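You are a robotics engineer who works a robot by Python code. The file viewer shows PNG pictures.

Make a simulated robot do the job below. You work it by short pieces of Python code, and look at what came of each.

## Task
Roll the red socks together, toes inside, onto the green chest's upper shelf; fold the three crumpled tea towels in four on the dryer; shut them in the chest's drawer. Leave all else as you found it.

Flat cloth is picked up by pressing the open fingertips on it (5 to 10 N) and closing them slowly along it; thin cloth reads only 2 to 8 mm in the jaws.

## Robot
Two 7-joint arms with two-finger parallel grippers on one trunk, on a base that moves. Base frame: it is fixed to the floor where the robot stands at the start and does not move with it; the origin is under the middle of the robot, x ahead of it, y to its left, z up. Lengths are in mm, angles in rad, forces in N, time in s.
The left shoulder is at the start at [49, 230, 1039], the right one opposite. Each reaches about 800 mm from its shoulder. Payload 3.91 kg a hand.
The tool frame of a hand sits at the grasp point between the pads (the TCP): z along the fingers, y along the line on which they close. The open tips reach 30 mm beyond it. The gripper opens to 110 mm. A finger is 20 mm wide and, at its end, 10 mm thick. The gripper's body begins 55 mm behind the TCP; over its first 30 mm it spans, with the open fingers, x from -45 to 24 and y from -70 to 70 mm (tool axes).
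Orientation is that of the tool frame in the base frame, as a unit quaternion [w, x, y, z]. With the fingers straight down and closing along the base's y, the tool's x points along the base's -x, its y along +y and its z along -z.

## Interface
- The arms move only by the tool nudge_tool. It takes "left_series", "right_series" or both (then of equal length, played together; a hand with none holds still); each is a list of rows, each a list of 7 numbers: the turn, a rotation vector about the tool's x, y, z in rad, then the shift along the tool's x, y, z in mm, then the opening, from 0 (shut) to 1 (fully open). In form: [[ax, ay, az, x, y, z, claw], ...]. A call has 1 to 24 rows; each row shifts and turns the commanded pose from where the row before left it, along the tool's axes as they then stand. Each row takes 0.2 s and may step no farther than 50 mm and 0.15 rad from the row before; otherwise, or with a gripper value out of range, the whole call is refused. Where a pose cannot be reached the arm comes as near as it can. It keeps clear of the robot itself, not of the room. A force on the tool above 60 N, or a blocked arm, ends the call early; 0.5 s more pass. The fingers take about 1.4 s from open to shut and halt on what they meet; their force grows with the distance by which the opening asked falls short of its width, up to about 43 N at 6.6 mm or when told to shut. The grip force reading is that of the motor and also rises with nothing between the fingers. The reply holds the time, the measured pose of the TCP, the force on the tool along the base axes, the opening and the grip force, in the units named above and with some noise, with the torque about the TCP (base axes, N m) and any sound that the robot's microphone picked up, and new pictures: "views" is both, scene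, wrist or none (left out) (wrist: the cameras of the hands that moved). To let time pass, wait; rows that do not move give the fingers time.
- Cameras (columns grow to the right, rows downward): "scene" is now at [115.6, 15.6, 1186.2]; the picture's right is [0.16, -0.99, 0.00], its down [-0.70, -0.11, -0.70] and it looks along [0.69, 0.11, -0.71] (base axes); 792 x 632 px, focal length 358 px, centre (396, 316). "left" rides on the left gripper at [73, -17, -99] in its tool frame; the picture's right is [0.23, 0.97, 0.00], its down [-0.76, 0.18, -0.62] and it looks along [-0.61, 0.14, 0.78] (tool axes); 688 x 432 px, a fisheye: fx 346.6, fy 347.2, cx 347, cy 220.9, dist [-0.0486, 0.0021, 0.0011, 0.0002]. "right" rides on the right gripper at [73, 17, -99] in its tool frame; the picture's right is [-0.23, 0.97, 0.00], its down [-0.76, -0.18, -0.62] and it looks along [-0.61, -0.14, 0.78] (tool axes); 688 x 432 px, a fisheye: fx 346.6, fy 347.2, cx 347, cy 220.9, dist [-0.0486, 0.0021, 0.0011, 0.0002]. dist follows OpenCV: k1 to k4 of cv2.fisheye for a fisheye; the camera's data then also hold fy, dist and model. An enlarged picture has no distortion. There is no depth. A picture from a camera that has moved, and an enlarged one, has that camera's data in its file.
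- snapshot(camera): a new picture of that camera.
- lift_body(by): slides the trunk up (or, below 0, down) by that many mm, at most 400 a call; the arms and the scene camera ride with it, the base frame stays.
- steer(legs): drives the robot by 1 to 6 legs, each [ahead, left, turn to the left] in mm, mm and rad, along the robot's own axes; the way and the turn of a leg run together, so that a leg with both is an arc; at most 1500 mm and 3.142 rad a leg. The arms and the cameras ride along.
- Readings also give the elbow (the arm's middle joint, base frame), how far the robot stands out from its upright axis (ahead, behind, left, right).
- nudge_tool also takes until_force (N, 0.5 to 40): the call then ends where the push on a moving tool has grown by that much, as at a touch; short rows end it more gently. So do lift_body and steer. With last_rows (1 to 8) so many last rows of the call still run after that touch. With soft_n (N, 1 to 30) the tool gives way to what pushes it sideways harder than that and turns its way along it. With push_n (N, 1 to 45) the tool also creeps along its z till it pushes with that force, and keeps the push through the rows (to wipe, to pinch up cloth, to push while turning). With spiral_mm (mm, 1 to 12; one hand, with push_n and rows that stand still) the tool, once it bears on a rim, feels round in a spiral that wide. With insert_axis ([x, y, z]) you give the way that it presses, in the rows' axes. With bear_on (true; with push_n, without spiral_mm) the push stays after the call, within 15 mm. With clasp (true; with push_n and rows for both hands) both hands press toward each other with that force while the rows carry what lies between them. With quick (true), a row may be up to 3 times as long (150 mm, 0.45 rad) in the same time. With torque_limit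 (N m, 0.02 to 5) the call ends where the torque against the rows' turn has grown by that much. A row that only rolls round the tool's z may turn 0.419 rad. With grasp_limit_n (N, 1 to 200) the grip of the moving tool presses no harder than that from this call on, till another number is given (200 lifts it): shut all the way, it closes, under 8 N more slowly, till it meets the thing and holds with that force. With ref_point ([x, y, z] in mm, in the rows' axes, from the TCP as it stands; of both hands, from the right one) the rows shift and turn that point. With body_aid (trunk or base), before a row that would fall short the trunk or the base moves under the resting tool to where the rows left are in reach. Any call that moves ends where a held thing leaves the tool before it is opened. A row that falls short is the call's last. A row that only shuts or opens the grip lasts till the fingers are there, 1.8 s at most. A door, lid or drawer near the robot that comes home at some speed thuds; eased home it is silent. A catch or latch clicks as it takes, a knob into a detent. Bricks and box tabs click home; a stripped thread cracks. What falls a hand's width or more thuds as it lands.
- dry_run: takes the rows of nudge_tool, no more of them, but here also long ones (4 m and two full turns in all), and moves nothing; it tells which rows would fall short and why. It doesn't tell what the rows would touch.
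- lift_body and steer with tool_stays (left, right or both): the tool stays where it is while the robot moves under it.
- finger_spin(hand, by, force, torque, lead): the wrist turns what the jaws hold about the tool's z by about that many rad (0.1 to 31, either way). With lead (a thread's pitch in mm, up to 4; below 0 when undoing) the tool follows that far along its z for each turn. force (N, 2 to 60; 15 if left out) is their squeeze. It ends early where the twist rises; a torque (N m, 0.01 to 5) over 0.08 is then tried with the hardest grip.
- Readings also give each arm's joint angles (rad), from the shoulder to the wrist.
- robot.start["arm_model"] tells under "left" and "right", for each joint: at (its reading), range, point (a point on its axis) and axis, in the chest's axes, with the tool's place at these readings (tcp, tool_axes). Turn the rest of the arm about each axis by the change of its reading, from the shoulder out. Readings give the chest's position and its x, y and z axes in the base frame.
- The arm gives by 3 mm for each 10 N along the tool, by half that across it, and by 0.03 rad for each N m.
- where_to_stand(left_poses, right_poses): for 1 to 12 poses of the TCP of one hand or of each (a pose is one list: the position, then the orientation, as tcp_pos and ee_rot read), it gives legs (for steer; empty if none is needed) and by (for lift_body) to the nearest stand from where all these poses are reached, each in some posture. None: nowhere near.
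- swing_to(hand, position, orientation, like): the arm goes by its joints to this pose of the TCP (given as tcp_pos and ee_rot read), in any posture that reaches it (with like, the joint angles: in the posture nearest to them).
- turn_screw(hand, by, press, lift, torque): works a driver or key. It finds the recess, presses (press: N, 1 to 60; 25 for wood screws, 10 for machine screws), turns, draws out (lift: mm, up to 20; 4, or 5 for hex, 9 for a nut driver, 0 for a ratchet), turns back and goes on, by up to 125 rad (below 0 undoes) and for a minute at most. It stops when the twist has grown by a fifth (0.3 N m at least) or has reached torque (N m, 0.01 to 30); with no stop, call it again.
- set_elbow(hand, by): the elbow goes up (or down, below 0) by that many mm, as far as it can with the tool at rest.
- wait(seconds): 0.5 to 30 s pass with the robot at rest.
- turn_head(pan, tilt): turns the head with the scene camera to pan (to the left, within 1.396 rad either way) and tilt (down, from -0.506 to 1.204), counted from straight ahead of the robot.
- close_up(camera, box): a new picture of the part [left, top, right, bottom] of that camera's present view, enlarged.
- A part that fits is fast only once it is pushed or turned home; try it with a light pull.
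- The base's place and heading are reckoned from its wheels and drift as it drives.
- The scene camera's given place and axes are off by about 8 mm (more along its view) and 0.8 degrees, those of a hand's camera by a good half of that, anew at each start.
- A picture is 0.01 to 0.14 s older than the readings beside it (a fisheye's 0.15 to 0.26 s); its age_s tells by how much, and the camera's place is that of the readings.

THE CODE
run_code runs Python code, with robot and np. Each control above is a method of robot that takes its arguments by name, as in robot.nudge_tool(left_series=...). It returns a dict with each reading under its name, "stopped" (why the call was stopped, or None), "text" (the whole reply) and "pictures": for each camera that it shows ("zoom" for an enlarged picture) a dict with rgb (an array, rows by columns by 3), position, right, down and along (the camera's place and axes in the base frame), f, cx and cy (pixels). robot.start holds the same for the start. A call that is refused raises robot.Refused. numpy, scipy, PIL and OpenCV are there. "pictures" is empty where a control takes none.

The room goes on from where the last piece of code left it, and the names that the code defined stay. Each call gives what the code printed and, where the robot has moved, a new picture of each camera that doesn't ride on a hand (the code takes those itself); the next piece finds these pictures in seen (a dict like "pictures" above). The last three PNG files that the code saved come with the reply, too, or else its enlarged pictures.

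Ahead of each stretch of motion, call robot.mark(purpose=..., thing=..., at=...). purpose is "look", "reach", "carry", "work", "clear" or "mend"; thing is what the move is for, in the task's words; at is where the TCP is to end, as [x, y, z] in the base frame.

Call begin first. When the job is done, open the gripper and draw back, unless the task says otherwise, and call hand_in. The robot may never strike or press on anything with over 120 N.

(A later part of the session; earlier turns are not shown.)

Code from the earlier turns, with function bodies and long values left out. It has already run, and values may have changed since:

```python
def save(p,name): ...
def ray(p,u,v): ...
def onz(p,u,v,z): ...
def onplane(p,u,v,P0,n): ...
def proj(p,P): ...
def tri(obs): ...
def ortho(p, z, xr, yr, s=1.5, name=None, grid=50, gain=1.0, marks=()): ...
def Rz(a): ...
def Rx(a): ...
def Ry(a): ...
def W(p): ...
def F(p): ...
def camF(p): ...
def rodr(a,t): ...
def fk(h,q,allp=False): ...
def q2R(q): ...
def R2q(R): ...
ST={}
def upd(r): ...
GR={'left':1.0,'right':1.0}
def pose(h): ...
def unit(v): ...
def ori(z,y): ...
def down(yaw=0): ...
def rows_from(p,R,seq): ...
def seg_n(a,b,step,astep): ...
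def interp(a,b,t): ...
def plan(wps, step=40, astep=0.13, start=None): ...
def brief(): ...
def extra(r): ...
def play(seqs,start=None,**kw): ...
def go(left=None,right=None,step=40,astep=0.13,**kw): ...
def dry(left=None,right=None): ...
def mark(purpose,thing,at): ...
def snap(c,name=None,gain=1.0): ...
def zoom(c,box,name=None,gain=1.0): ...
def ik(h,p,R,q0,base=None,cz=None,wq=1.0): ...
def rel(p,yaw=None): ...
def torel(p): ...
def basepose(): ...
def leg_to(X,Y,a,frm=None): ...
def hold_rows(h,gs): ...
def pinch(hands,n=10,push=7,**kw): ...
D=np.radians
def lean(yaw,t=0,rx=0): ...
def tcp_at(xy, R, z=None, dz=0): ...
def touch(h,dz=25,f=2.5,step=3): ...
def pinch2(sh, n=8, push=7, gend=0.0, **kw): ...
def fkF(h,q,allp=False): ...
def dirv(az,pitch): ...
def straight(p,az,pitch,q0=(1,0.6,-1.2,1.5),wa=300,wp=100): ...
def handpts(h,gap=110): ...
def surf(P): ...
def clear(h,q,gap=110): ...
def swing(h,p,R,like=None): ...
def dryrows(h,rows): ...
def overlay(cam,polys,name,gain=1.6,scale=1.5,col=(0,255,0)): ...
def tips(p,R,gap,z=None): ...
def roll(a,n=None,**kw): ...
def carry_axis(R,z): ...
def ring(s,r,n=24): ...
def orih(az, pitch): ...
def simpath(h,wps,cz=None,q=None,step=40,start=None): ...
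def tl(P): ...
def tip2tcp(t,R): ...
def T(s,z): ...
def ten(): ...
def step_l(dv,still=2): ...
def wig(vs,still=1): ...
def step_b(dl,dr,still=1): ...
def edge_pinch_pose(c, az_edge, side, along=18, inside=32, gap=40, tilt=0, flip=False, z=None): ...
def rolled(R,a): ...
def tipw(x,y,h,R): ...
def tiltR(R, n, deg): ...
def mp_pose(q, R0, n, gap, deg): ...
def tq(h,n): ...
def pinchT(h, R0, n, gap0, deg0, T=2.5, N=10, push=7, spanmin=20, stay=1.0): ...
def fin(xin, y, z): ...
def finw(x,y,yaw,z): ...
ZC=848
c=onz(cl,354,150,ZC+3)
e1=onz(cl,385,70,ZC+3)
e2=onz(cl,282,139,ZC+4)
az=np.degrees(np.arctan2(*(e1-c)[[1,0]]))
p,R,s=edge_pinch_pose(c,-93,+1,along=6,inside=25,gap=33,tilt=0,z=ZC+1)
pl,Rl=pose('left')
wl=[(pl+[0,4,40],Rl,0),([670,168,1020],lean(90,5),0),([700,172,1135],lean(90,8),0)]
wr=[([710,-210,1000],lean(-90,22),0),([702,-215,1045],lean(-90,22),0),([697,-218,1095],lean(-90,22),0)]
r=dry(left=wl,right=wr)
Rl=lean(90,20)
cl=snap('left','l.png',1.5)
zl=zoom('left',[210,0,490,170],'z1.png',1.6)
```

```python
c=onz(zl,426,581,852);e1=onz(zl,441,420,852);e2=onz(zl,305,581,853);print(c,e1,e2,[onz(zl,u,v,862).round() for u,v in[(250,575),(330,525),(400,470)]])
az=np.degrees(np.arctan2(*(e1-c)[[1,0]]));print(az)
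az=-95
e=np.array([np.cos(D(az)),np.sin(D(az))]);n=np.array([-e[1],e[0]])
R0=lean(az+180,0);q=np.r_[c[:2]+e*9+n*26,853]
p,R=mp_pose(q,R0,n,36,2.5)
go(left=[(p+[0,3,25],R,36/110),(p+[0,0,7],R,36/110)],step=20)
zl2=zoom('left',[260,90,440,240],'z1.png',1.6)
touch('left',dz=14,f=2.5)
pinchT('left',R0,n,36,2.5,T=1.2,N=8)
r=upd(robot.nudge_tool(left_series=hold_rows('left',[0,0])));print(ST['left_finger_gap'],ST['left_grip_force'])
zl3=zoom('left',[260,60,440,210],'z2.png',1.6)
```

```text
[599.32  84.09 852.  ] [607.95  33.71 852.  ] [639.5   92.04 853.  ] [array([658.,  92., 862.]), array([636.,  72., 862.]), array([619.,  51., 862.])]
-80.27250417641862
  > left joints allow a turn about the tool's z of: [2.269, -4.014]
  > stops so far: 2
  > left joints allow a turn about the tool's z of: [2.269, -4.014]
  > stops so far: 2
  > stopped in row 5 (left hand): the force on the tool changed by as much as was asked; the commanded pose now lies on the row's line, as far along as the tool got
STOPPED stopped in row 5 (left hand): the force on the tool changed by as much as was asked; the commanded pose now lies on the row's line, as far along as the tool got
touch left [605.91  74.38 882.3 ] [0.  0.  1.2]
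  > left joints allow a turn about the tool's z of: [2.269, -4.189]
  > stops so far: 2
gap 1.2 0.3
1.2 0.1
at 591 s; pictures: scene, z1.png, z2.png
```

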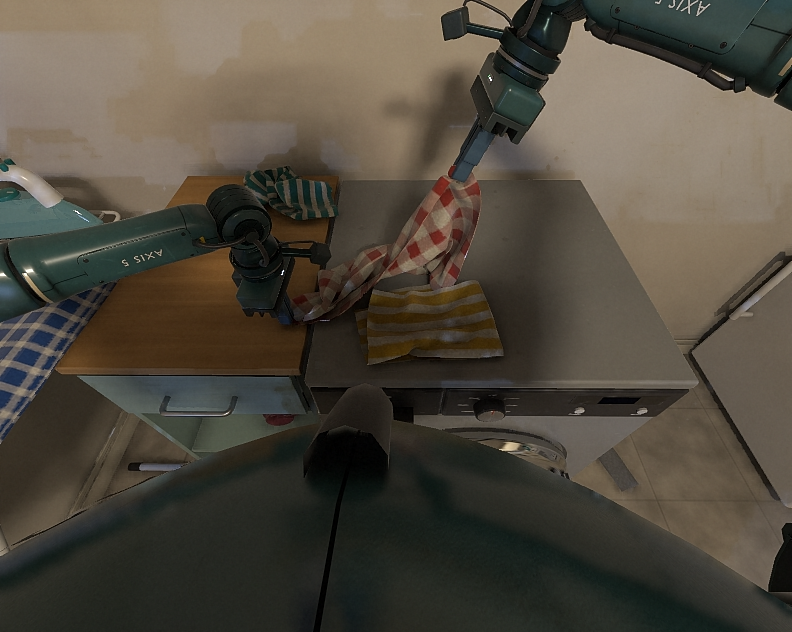

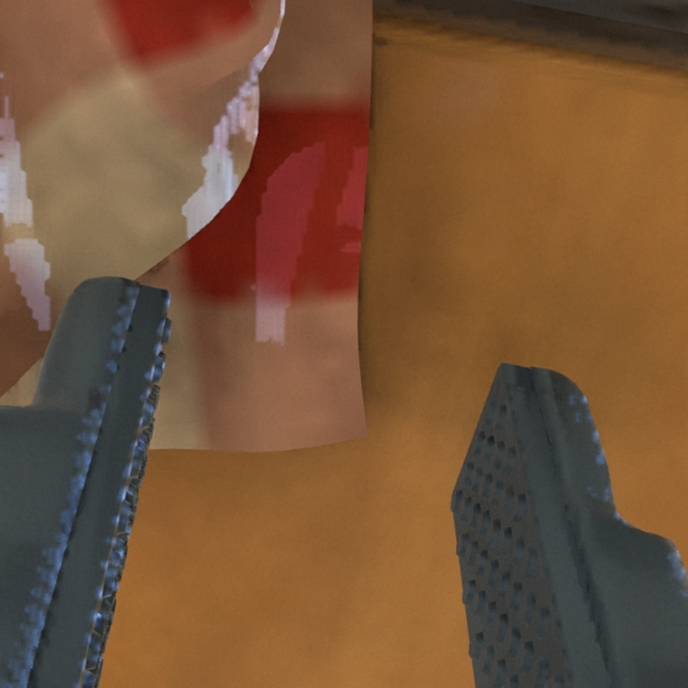

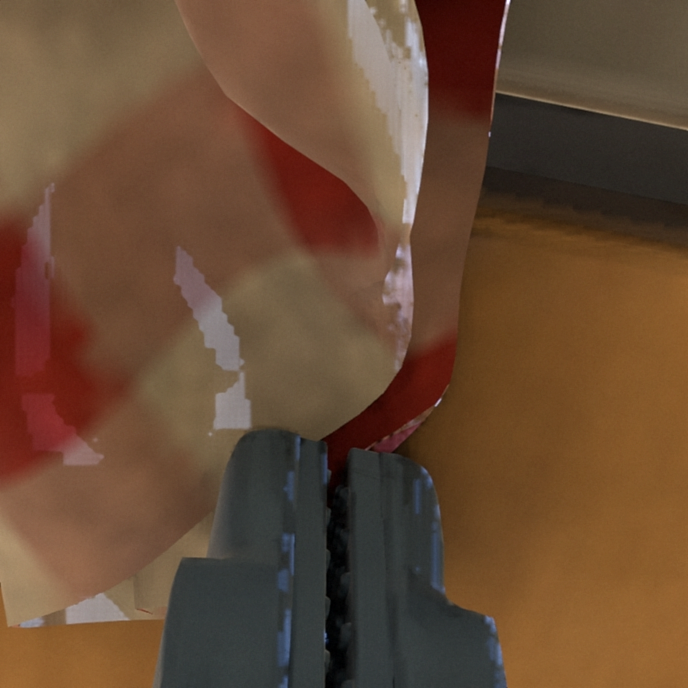

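```python
pl,Rl=pose('left')
go(left=[(pl+[0,3,16],R0,0),(None,None,0),(None,None,0)],step=10)
print(ST['left_finger_gap'],ST['left_grip_force'])
zl3=zoom('left',[260,60,440,210],'z2.png',1.6);zs=zoom('scene',[260,270,350,345],'z3.png',1.7)
```

```text
> left joints allow a turn about the tool's z of: [2.269, -3.84]
  > stops so far: 2
0.0 32.7
at 592 s; pictures: scene, z2.png, z3.png
```

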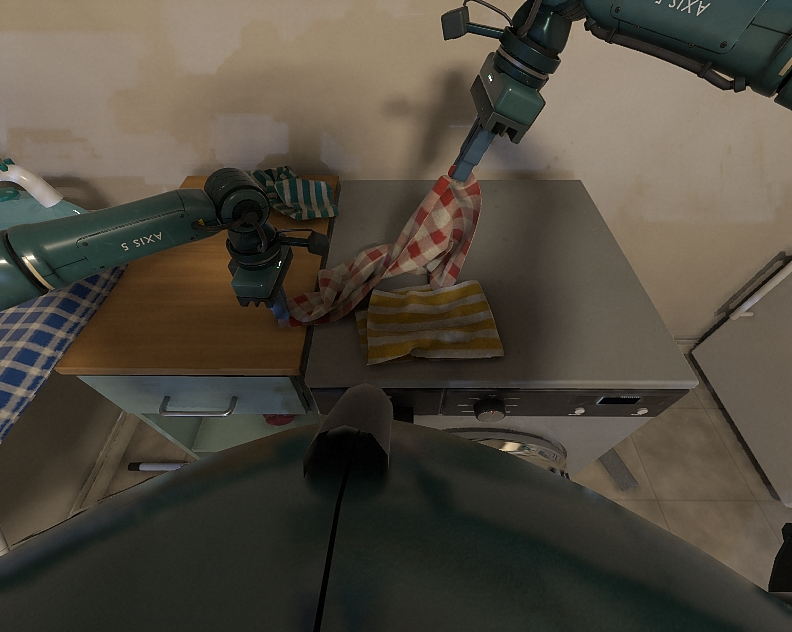

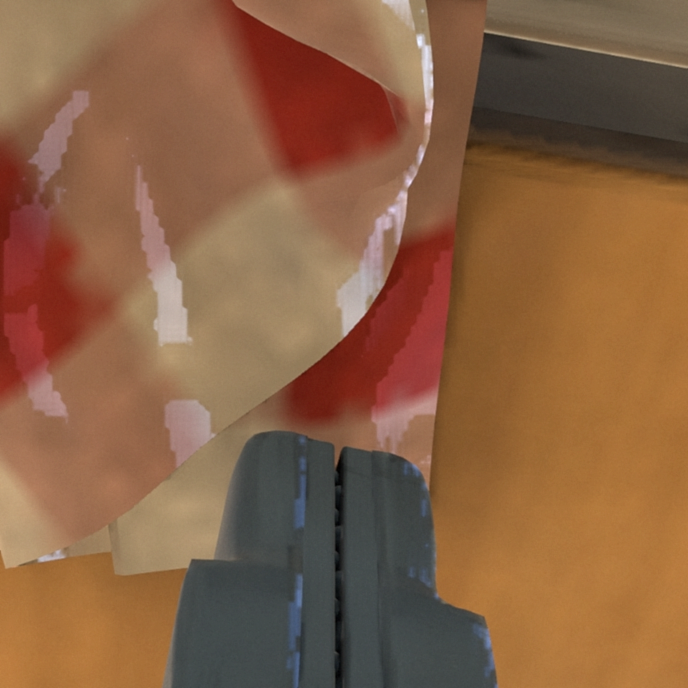

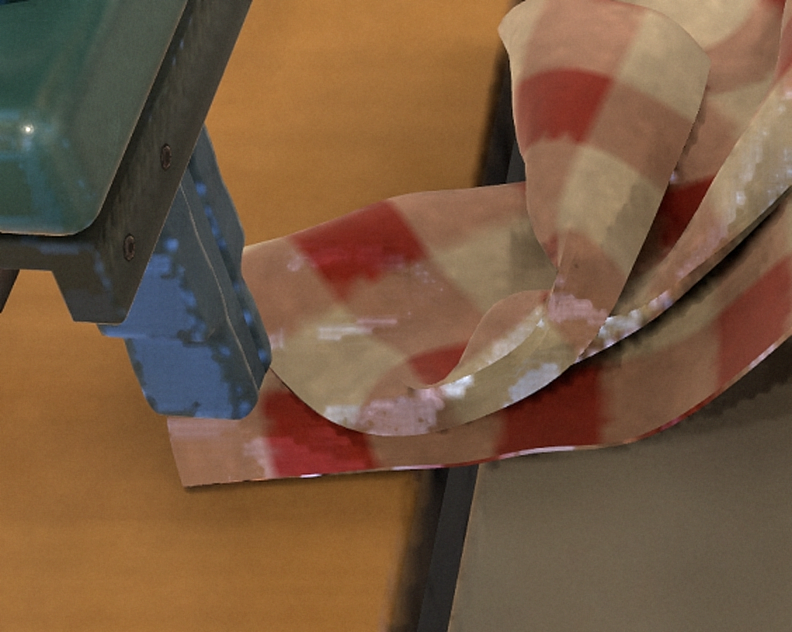

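```python
zs=zoom('scene',[265,230,405,345],'z3.png',1.6)
for a,b in [((25,318),(296,240)),((75,122),(400,222)),((180,250),(335,290)),((400,290),(345,440)),((250,575),(90,390))]:
    print(tri([(zl,*a),(zs,*b)]))
```

```text
(array([734.59,  34.72, 844.33]), [1.8451740769395242, 1.845174076939536])
(array([715.52,  -7.24, 872.45]), [2.8755268764314956, 2.8755268764316293])
(array([689.11,  12.02, 867.13]), [2.4852164462800337, 2.4852164462799644])
(array([630.26,   4.65, 860.78]), [0.8876192713457715, 0.8876192713457532])
(array([657.92,  92.33, 852.81]), [1.3984163816251474, 1.3984163816250963])
at 592 s; pictures: z3.png
```

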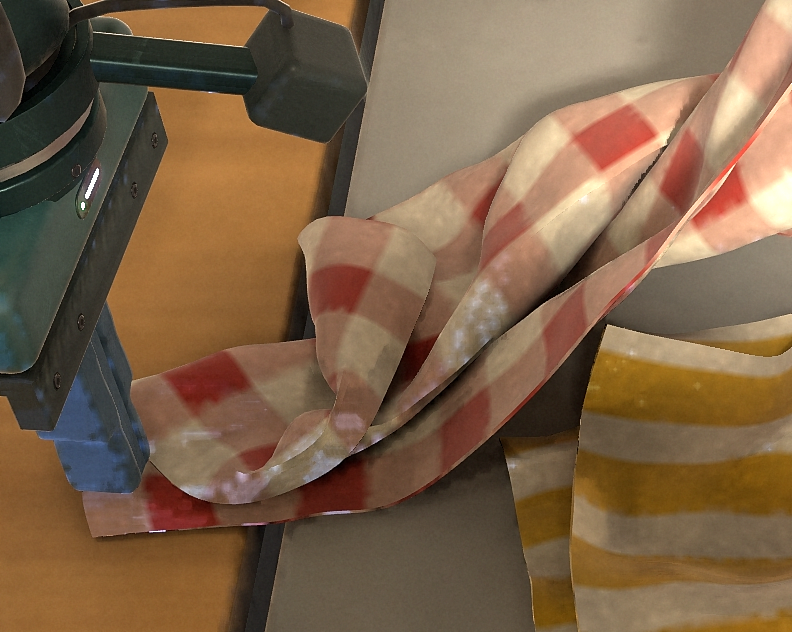

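```python
R=lean(185,18);g=62/110
p=tcp_at((700,17),R,z=857)
wl=[([640,65,935],lean(115,8),0.3),(p+[-5,0,45],R,g),(p,R,g)]
r=dry(left=wl)
if r['text'].startswith('every'):
    mark('mend','fourth corner of the red tea towel',p)
    go(left=wl,step=25,astep=0.145)
    print(F(ST['left_ft_force']))
    cl=snap('left','l0.png',1.5)
    r=upd(robot.nudge_tool(left_series=hold_rows('left',[0.42,0.28,0.14,0,0,0,0])));GR['left']=0
    print(ST['left_finger_gap'],ST['left_grip_force'])
    go(left=[(p+[10,12,60],R,0),([745,85,975],lean(175,25),0)],step=25)
brief()
cl=snap('left','l.png',1.5);zs=zoom('scene',[200,170,480,380],'z3.png',1.5)
```

```text
every row is in reach
  > left joints allow a turn about the tool's z of: [4.189, -2.269]
  > stops so far: 2
[-0.39 -0.1   0.4 ]
2.6 42.7
  > left joints allow a turn about the tool's z of: [3.84, -2.793]
  > stops so far: 2
left p [744.41  84.91 975.1 ] z [0.43, -0.04, -0.9] y [-0.09, -1.0, 0.0] F [-0.65 -0.28 -0.1 ] gap 2.6 gf 43.4 q [1.26, 0.64, -1.24, 1.46, -2.11, 1.34, 0.71]
right p [ 697.62 -217.43 1094.9 ] z [0.0, 0.38, -0.93] y [1.0, -0.0, 0.0] F [ 1.02 -0.35  0.2 ] gap 2.3 gf 5.7 q [1.75, 0.49, -1.62, 1.21, -1.14, 1.41, -0.87]
t 599.8 base [ 133.6  -107.88] -0.013 chest z 1190.1 stopped None
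at 600 s; pictures: scene, l0.png, l.png, z3.png
```

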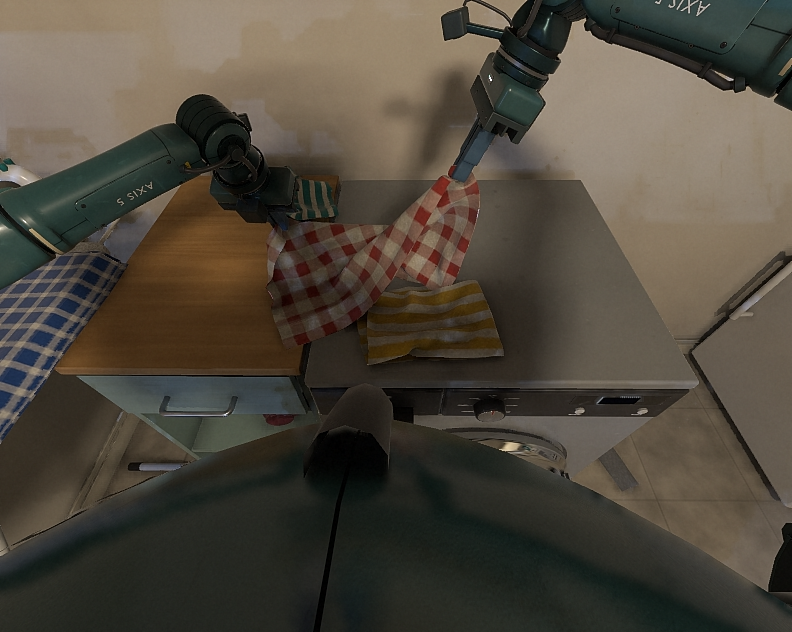

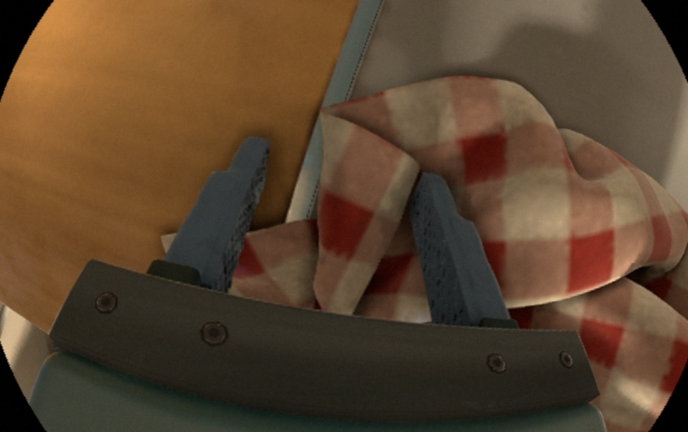

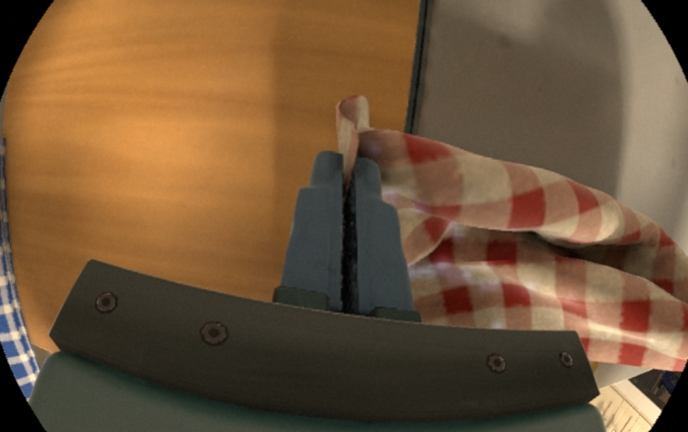

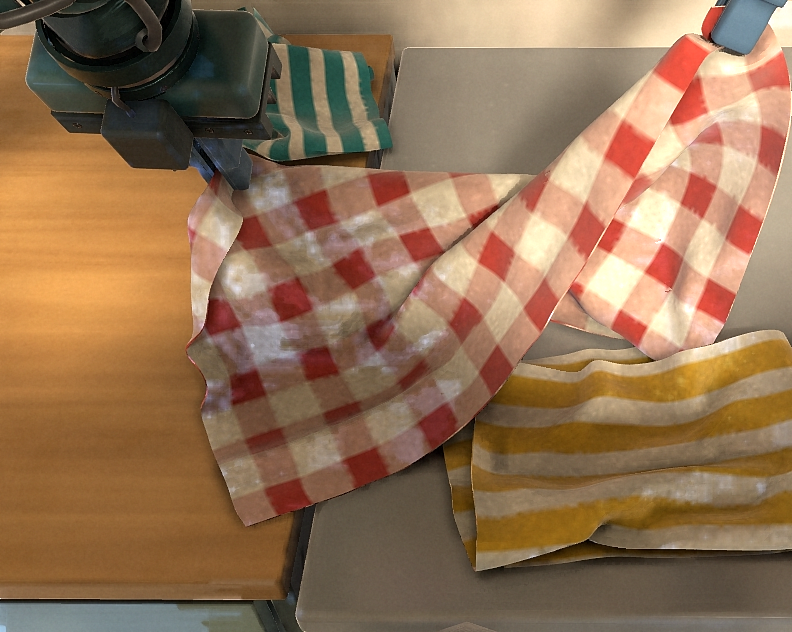

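```python
R=lean(170,22)
p=tcp_at((785,103),R,z=866)
go(left=[(p,R,0),(p+[0,0,2],R,0.2),(p+[0,2,6],R,0.36),(p+[-10,8,45],R,0.38)],step=22)
cs=snap('scene');c=onz(cs,287,346,852);print(c)
zs=zoom('scene',[200,170,480,380],'z3.png',1.5)
ortho(zs,853,(500,860),(-150,200),2,'o.png',gain=1.4,grid=25)
brief()
```

```text
> left joints allow a turn about the tool's z of: [3.491, -2.967]
  > stops so far: 2
[563.7   61.09 852.  ]
left p [771.72 112.01 941.5 ] z [0.37, -0.06, -0.93] y [-0.17, -0.99, -0.0] F [-0.43 -0.32 -0.1 ] gap 40.9 gf 0.0 q [1.25, 0.6, -1.24, 1.23, -2.03, 1.27, 0.44]
right p [ 697.6  -217.33 1094.8 ] z [0.0, 0.38, -0.93] y [1.0, -0.0, 0.0] F [ 0.78 -0.21  0.  ] gap 2.3 gf 5.6 q [1.75, 0.49, -1.62, 1.21, -1.14, 1.41, -0.87]
t 602.3 base [ 133.57 -107.78] -0.013 chest z 1190.1 stopped None
at 602 s; pictures: scene, z3.png, o.png
```

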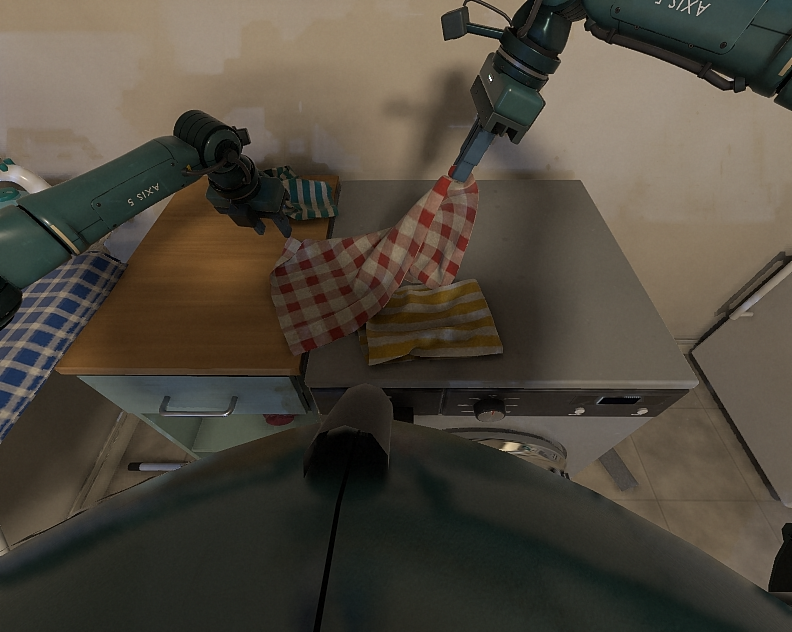

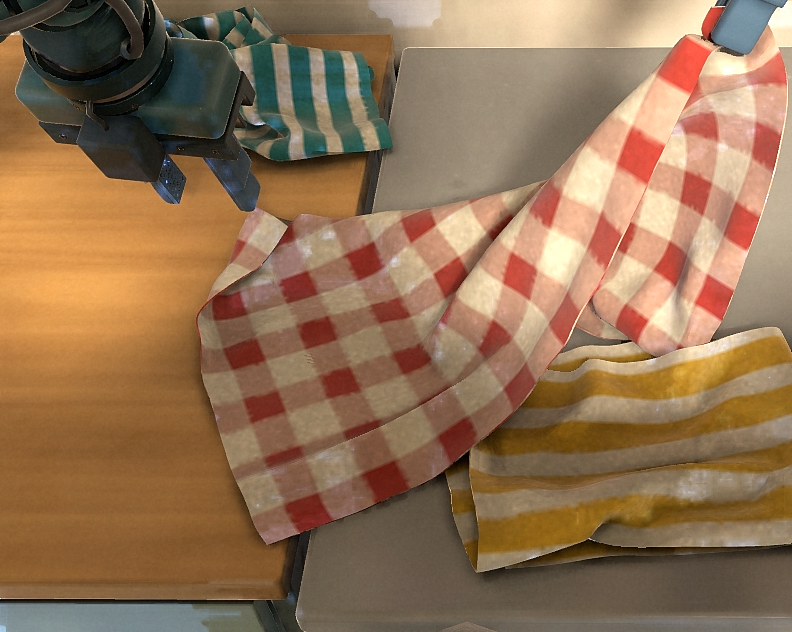

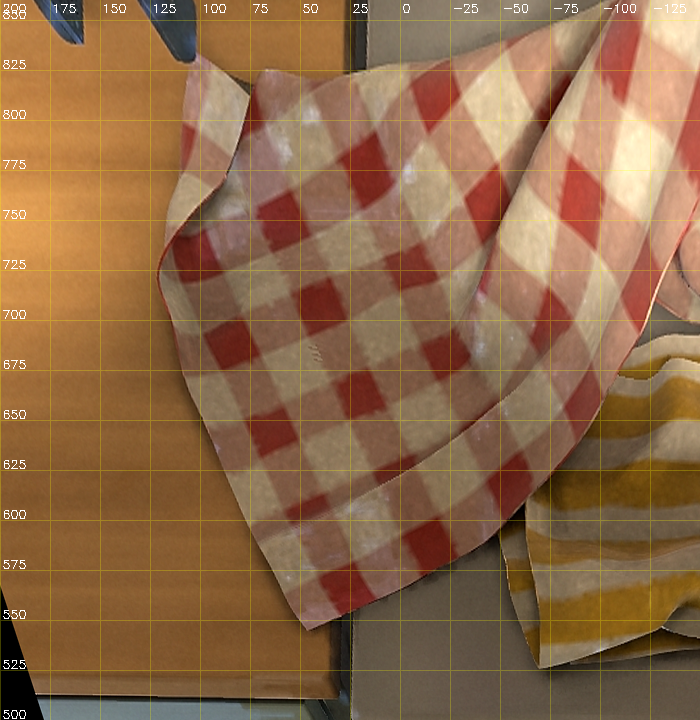

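```python
p,R,s=edge_pinch_pose(np.array([553,52.]),-65,+1,along=12,inside=35,gap=44,tilt=15,z=851);print(p,s)
wl=[([680,100,975],lean(140,18),0.4),(p+[-5,5,42],R,0.4)]
r=dry(left=wl)
if r['text'].startswith('every'):
    mark('reach','diagonal corner of the red tea towel',p)
    go(left=wl,step=35)
brief()
cl=snap('left','l.png',1.5);ortho(cl,852,(500,650),(-30,130),4.2,'o.png',gain=1.5,grid=25)
```

```text
[570.25  45.78 882.31] -1
every row is in reach
  > left joints allow a turn about the tool's z of: [2.967, -3.142]
  > stops so far: 2
left p [565.56  50.72 924.  ] z [0.11, -0.23, -0.97] y [-0.91, -0.42, -0.0] F [ 0.17 -0.26  0.  ] gap 44.1 gf 0.2 q [1.14, 0.89, -1.32, 1.98, -1.83, 1.33, -0.08]
right p [ 697.79 -217.28 1094.8 ] z [0.0, 0.38, -0.93] y [1.0, -0.0, 0.0] F [ 0.66 -0.13  0.  ] gap 2.3 gf 6.0 q [1.75, 0.49, -1.62, 1.2, -1.14, 1.41, -0.87]
t 604.6 base [ 133.6  -107.88] -0.013 chest z 1189.4 stopped None
at 605 s; pictures: scene, l.png, o.png
```

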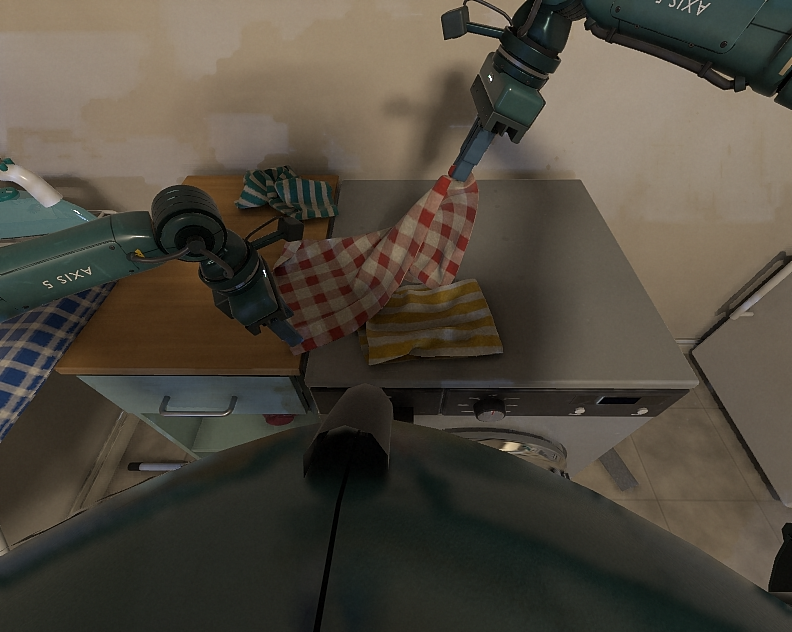

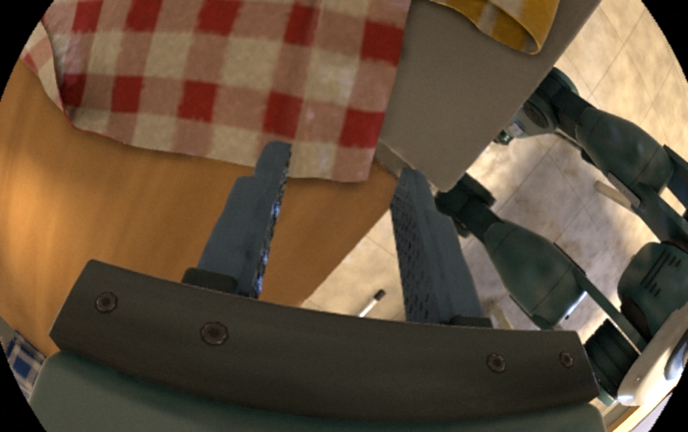

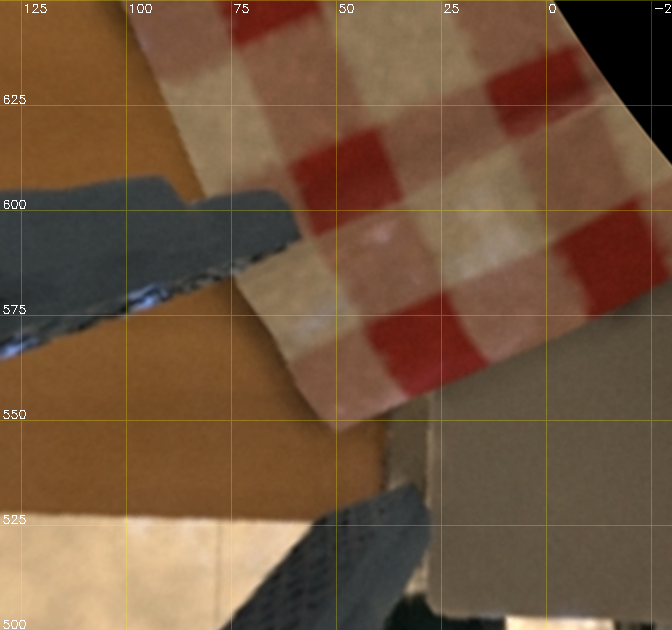

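```python
p,R,s=edge_pinch_pose(np.array([548,49.]),-66,+1,along=13,inside=35,gap=44,tilt=15,z=851)
go(left=[(p+[0,0,9],R,0.4)],step=20)
touch('left',dz=14,f=2.5)
pl,Rl=pose('left')
v=Rl.T@np.array([2.,6,0])
r=upd(robot.nudge_tool(left_series=[[0,0,0,*[float(x) for x in v],0.4]]*4,push_n=4));extra(r)
cl=snap('left','l0.png',1.5)
pinch2({'left':s},n=8,push=7)
pl,Rl=pose('left')
go(left=[(pl+[0,4,25],Rl,0),(None,None,0)],step=15)
print(ST['left_finger_gap'],ST['left_grip_force'])
cl=snap('left','l.png',1.5)
```

```text
> left joints allow a turn about the tool's z of: [2.967, -3.142]
  > stops so far: 2
  > left joints allow a turn about the tool's z of: [2.967, -3.665]
  > stops so far: 2
  > stopped in row 5 (left hand): the force on the tool changed by as much as was asked; the commanded pose now lies on the row's line, as far along as the tool got
STOPPED stopped in row 5 (left hand): the force on the tool changed by as much as was asked; the commanded pose now lies on the row's line, as far along as the tool got
touch left [565.67  41.84 883.  ] [ 0.08 -0.29  0.7 ]
  > left joints allow a turn about the tool's z of: [2.793, -3.665]
  > stops so far: 2
  > left joints allow a turn about the tool's z of: [2.793, -3.316]
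  > stops so far: 2
  > left joints allow a turn about the tool's z of: [2.793, -3.316]
  > stops so far: 2
2.3 43.1
at 611 s; pictures: scene, l0.png, l.png
```

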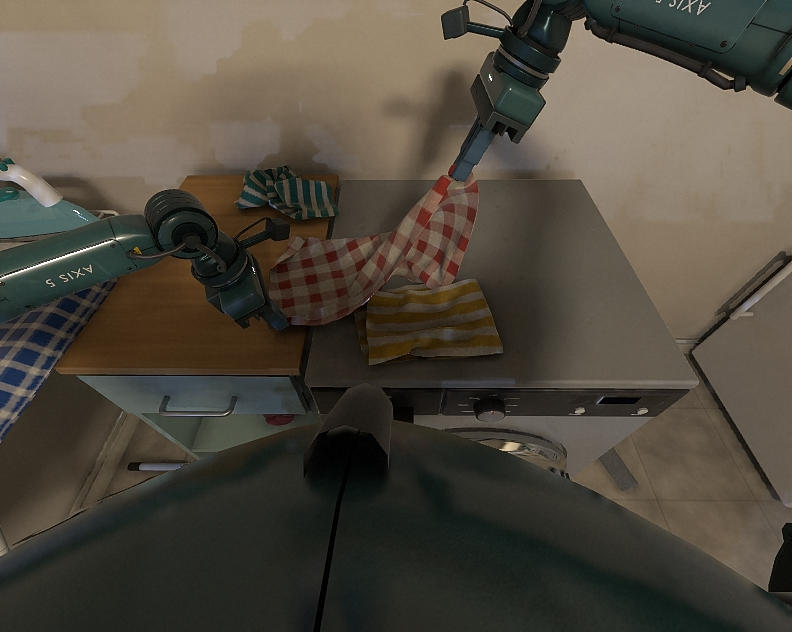

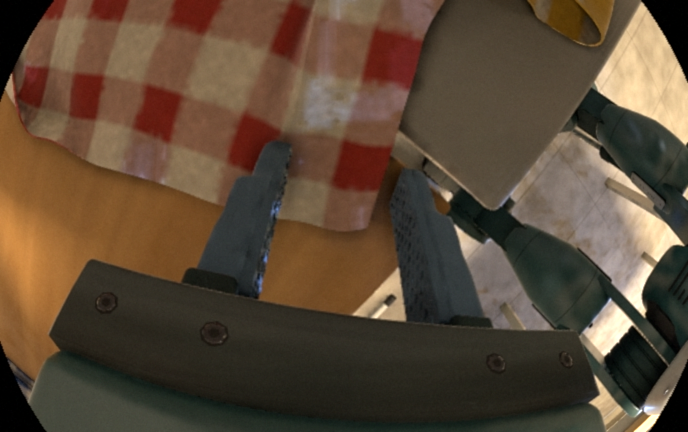

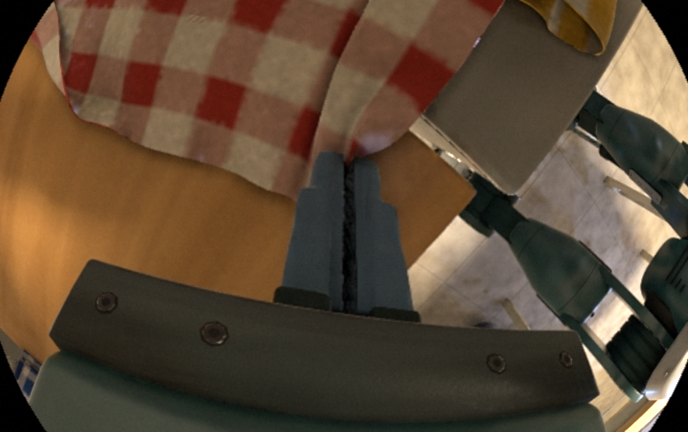

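```python
wl=[([640,130,1020],lean(100,18),0),([700,178,1150],lean(90,18),0)]
mark('work','red tea towel, spread by two corners',[700,178,1150])
r=dry(left=wl)
if r['text'].startswith('every'): go(left=wl,step=30)
upd(robot.wait(seconds=0.6))
brief()
cl=snap('left','l.png',1.4);cs=snap('scene');zs=zoom('scene',[160,90,540,380],'z3.png',1.5)
```

```text
every row is in reach
  > left joints allow a turn about the tool's z of: [1.745, -4.189]
  > stops so far: 2
left p [ 700.78  176.95 1149.2 ] z [-0.0, -0.31, -0.95] y [-1.0, -0.0, 0.0] F [ 0.68 -0.23 -0.7 ] gap 2.3 gf 43.3 q [1.62, 0.7, -1.13, 1.06, -1.47, 1.88, -1.12]
right p [ 697.69 -217.3  1094.8 ] z [0.0, 0.38, -0.93] y [1.0, -0.0, 0.0] F [0.7  0.08 0.2 ] gap 2.3 gf 5.4 q [1.75, 0.49, -1.62, 1.2, -1.14, 1.41, -0.87]
t 614.5 base [ 133.57 -107.78] -0.013 chest z 1189.2 stopped None
at 615 s; pictures: scene, l.png, z3.png
```

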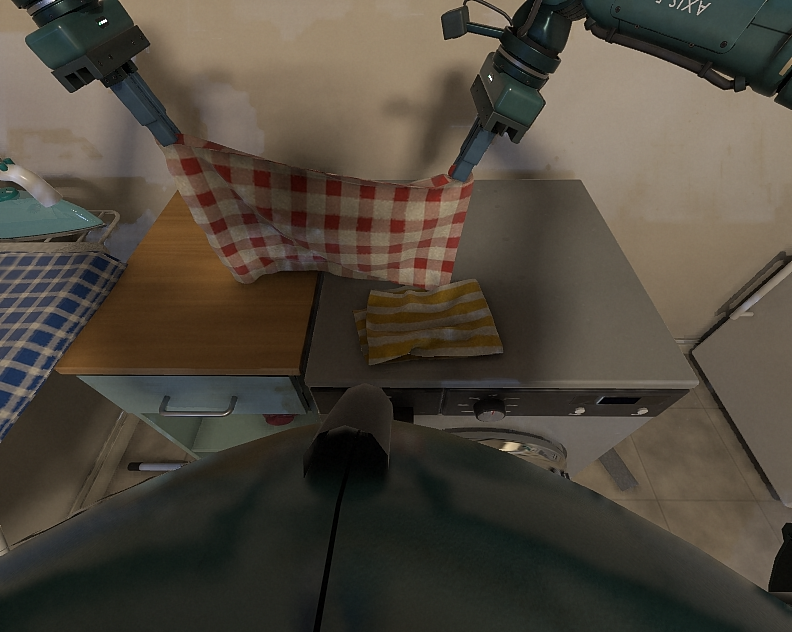

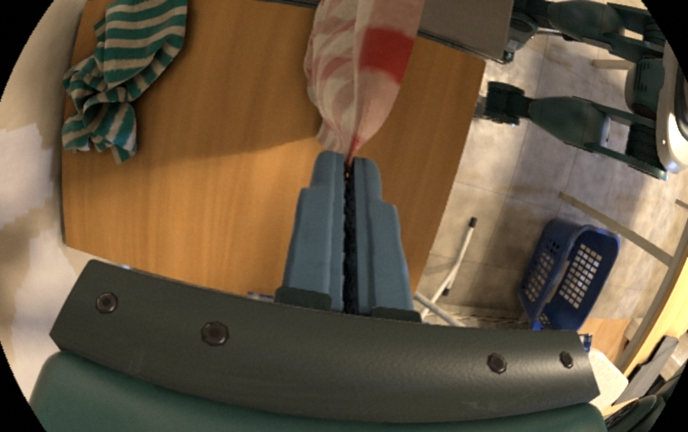

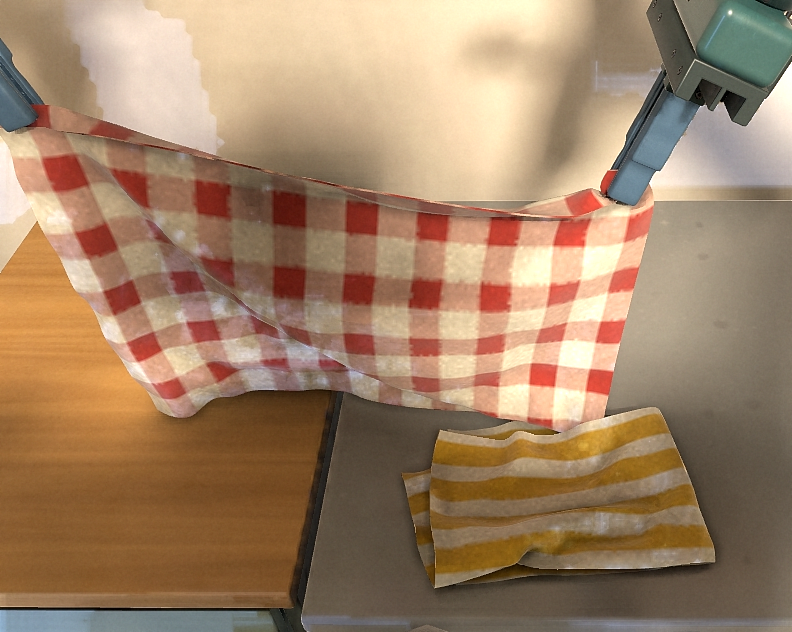

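```python
RL=lean(90,18);RR=lean(-90,20)
pts=[(700,225,205,166,-222),(650,170,175,168,-228),(580,110,122,168,-232),(520,72,88,168,-233),(482,50,66,168,-233)]
wl=[(tipw(x,yl,hl,RL),RL,0) for x,hl,hr,yl,yr in pts];wr=[(tipw(x,yr,hr,RR),RR,0) for x,hl,hr,yl,yr in pts]
r=dry(left=wl,right=wr)
if r['text'].startswith('every'):
    mark('work','red tea towel, first fold',wl[-1][0])
    go(left=wl,right=wr,step=22)
brief()
cs=snap('scene');zs=zoom('scene',[160,210,540,430],'z3.png',1.5);ortho(zs,856,(450,800),(-330,250),1.8,'o.png',gain=1.4,grid=50)
```

```text
every row is in reach
  > left joints allow a turn about the tool's z of: [2.094, -3.84]
  > right joints allow a turn about the tool's z of: [3.316, -2.618]
  > stops so far: 2
left p [482.23 178.08 930.8 ] z [0.0, -0.31, -0.95] y [-1.0, 0.0, -0.0] F [ 0.7  -2.61 -0.1 ] gap 2.3 gf 42.3 q [0.96, 1.4, -1.2, 2.14, -1.53, 1.23, -0.88]
right p [ 481.52 -243.18  946.7 ] z [-0.0, 0.35, -0.94] y [1.0, 0.01, 0.0] F [ 0.56  2.53 -0.1 ] gap 2.3 gf 5.6 q [1.57, 0.96, -1.82, 2.21, -1.59, 1.04, -0.37]
t 618.8 base [ 133.6  -107.88] -0.013 chest z 1190.5 stopped None
at 619 s; pictures: scene, z3.png, o.png
```

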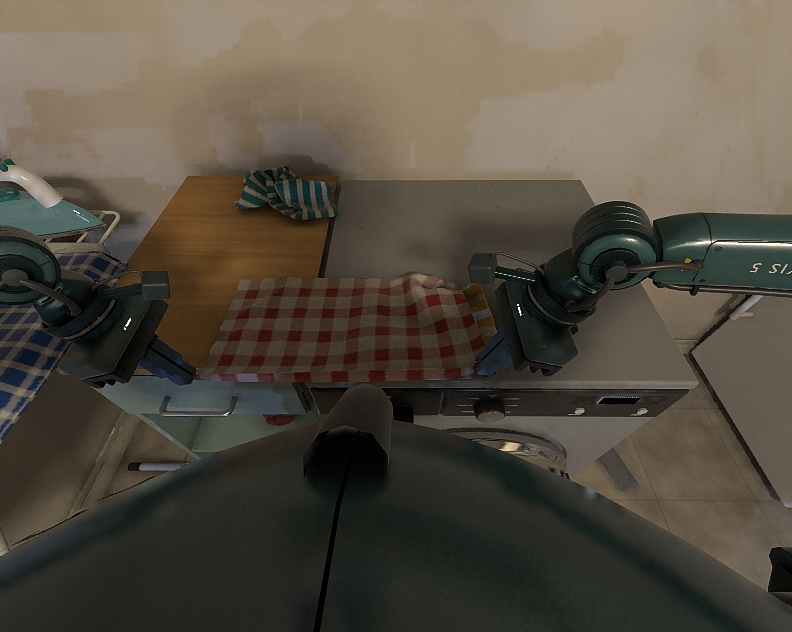

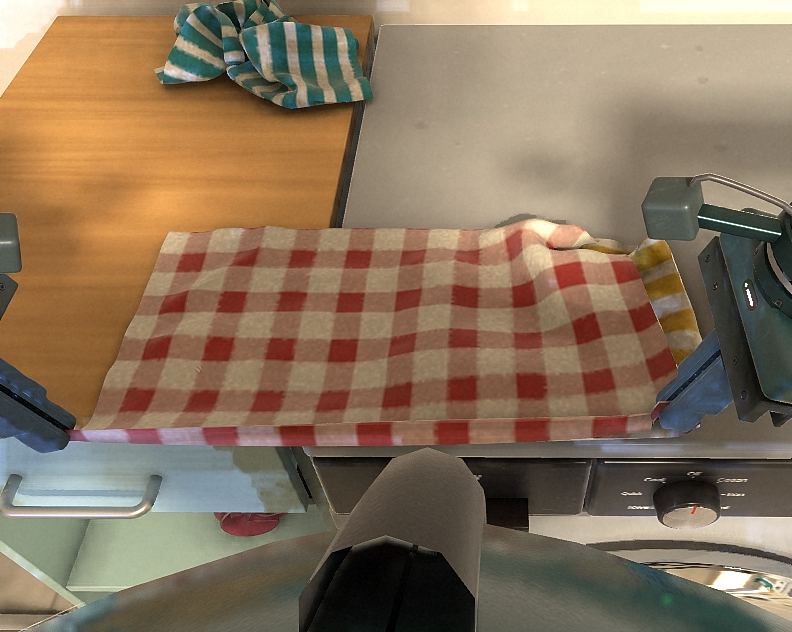

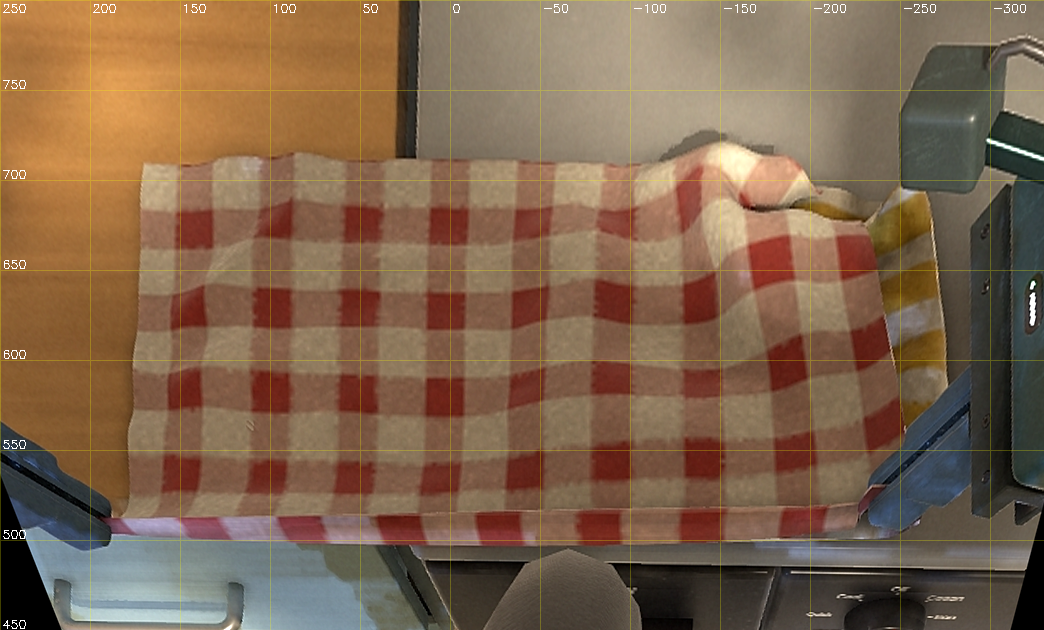

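```python
def fold_wps(rxe):
    arc=[(495,68,0),(532,93,.2),(577,99,.45),(625,80,.7),(660,48,.9),(673,15,1)]
    wl=[];wr=[]
    for i,(x,h,a) in enumerate(arc):
        t=(i+1)/len(arc)
        Rl=lean(90,15,-a*rxe);Rr=lean(-90,15,a*rxe)
        wl.append((tipw(x,166-3*t,h,Rl),Rl,0));wr.append((tipw(x+3*t,-233-2*t,h+18,Rr),Rr,0))
    return wl,wr
for rxe in (15,22,28):
    wl,wr=fold_wps(rxe);print(rxe);r=dry(left=wl,right=wr)
```

```text
15
every row is in reach
22
every row is in reach
28
every row is in reach
at 619 s; pictures: scene
```

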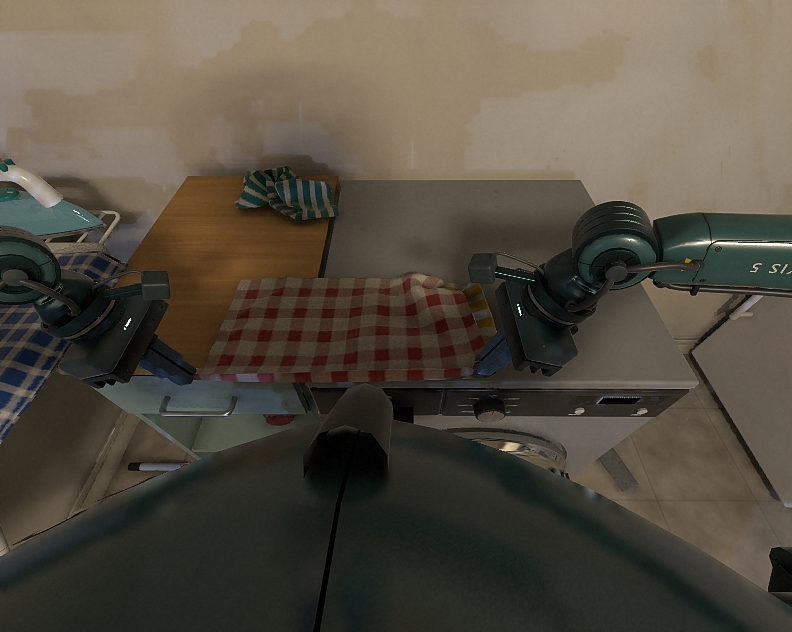

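```python
wl,wr=fold_wps(26)
wl[-1]=(wl[-1][0]+[5,0,0],wl[-1][1],0);wr[-1]=(wr[-1][0]+[2,0,0],wr[-1][1],0)
r=dry(left=wl,right=wr)
if r['text'].startswith('every'):
    mark('work','red tea towel, first fold',wl[-1][0])
    go(left=wl,right=wr,step=18)
brief()
cs=snap('scene');zs=zoom('scene',[160,210,540,430],'z3.png',1.5);ortho(zs,860,(480,780),(-330,250),1.8,'o.png',gain=1.4,grid=50)
cl=snap('left','l.png',1.4)
```

```text
every row is in reach
  > left joints allow a turn about the tool's z of: [1.396, -4.712]
  > right joints allow a turn about the tool's z of: [4.363, -1.571]
  > stops so far: 2
left p [691.23 169.73 893.6 ] z [-0.44, -0.23, -0.87] y [-0.9, 0.11, 0.42] F [ 0.99 -1.39 -0.7 ] gap 2.3 gf 43.3 q [1.33, 0.28, -1.36, 0.24, -1.53, 1.84, -1.65]
right p [ 691.32 -243.34  910.4 ] z [-0.43, 0.23, -0.87] y [0.9, 0.11, -0.42] F [-0.05  1.33 -0.3 ] gap 2.3 gf 6.0 q [1.42, 0.1, -1.74, 0.4, -1.1, 1.73, -1.35]
t 623.5 base [ 133.6  -107.88] -0.013 chest z 1189.2 stopped None
at 623 s; pictures: scene, z3.png, o.png, l.png
```

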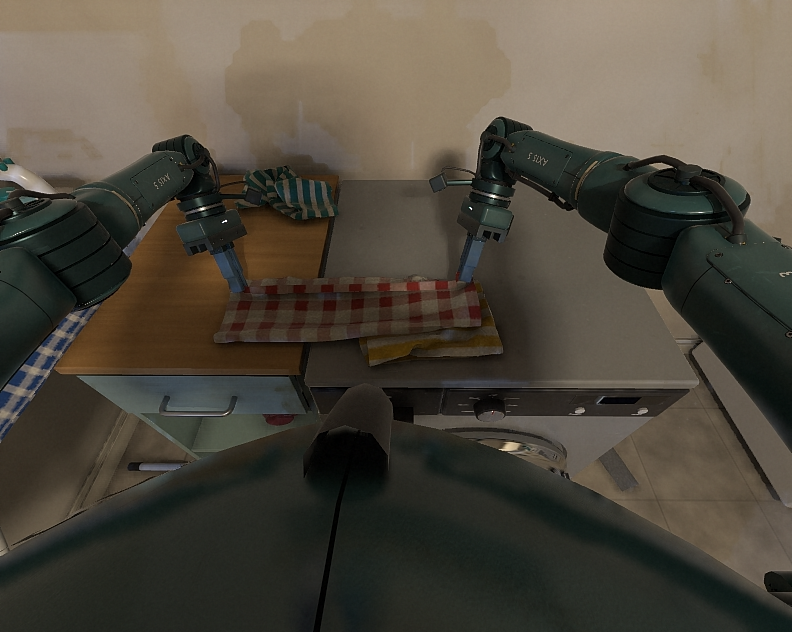

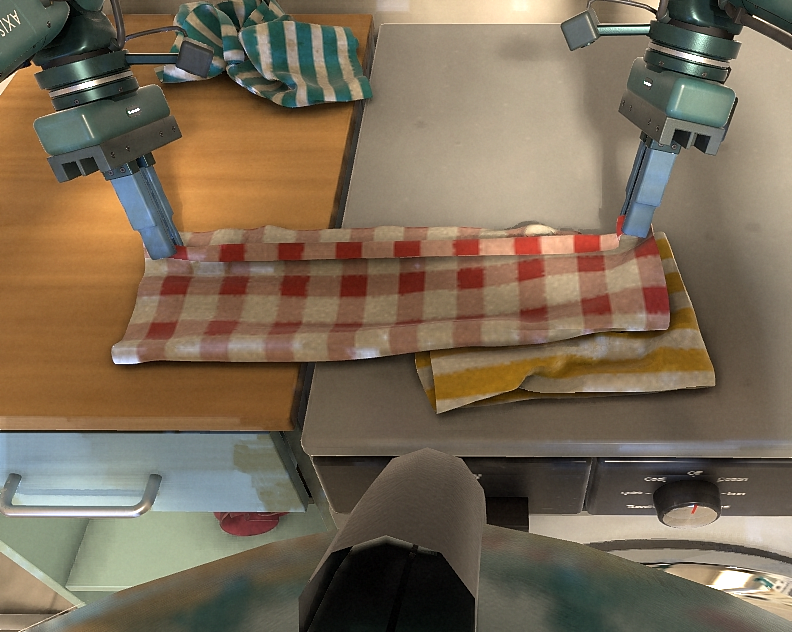

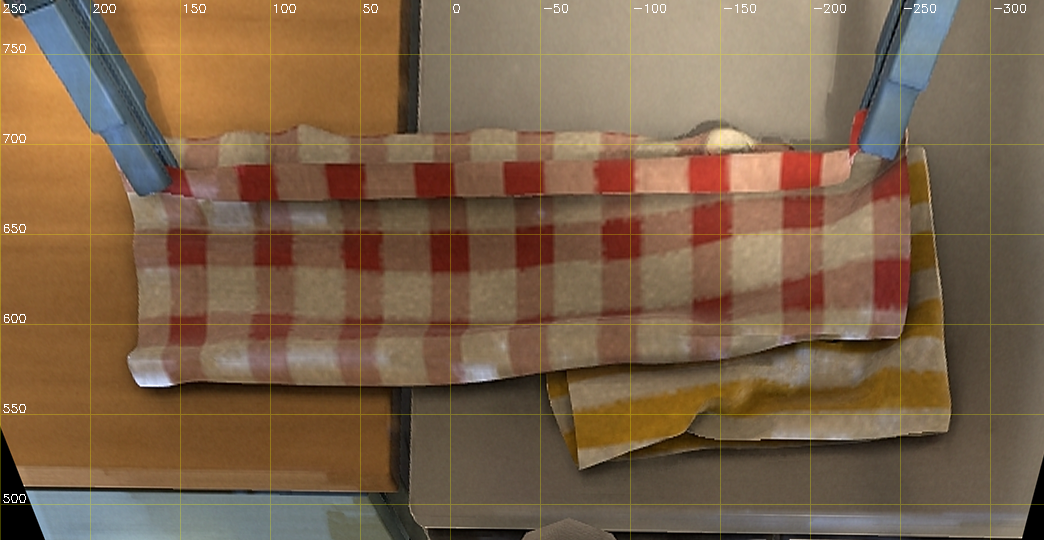

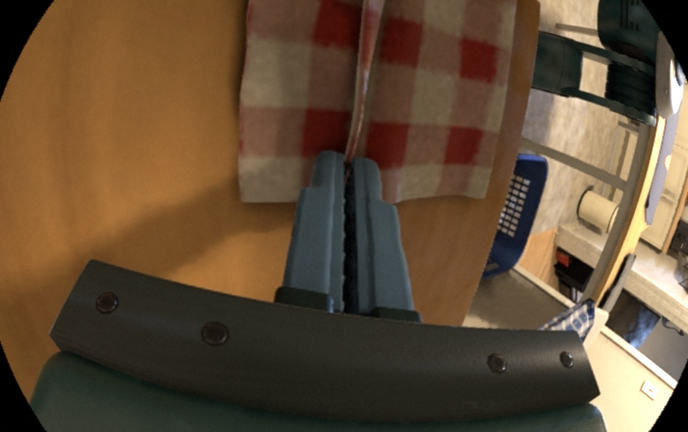

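```python
a,Rl=pose('left');b,Rr=pose('right')
Rl2=lean(90,15,-16);Rr2=lean(-90,15,16)
wl=[(a+[-1,-3,2],Rl,0.12),(a+[0,-3,6],lean(90,15,-23),0.25),(a+[6,0,20],lean(90,15,-18),0.3),(a+[10,12,55],lean(90,15,-8),0.36)]
wr=[(b+[-1,3,2],Rr,0.12),(b+[0,3,6],lean(-90,15,23),0.25),(b+[6,0,20],lean(-90,15,18),0.3),(b+[10,-14,55],lean(-90,15,8),0.33)]
r=dry(left=wl,right=wr)
mark('clear','red tea towel',wl[-1][0])
go(left=wl,right=wr,step=12)
brief()
cs=snap('scene');zs=zoom('scene',[160,210,540,430],'z3.png',1.5);ortho(zs,858,(480,780),(-330,250),1.8,'o.png',gain=1.4,grid=50)
cl=snap('left','l.png',1.4)
```

```text
every row is in reach
  > left joints allow a turn about the tool's z of: [1.571, -4.189]
  > right joints allow a turn about the tool's z of: [4.363, -1.92]
  > stops so far: 2
left p [701.5  182.01 948.3 ] z [-0.14, -0.26, -0.96] y [-0.99, 0.04, 0.14] F [ 0.56 -0.16 -0.4 ] gap 39.7 gf 0.0 q [1.32, 0.67, -1.27, 0.98, -1.52, 1.64, -1.3]
right p [ 701.72 -257.02  964.7 ] z [-0.15, 0.26, -0.95] y [0.99, 0.04, -0.15] F [ 0.46 -0.19  0.2 ] gap 36.2 gf 0.1 q [1.58, 0.43, -1.75, 1.02, -1.16, 1.41, -1.07]
t 626.2 base [ 133.57 -107.78] -0.013 chest z 1190.6 stopped None
at 626 s; pictures: scene, z3.png, o.png, l.png
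```

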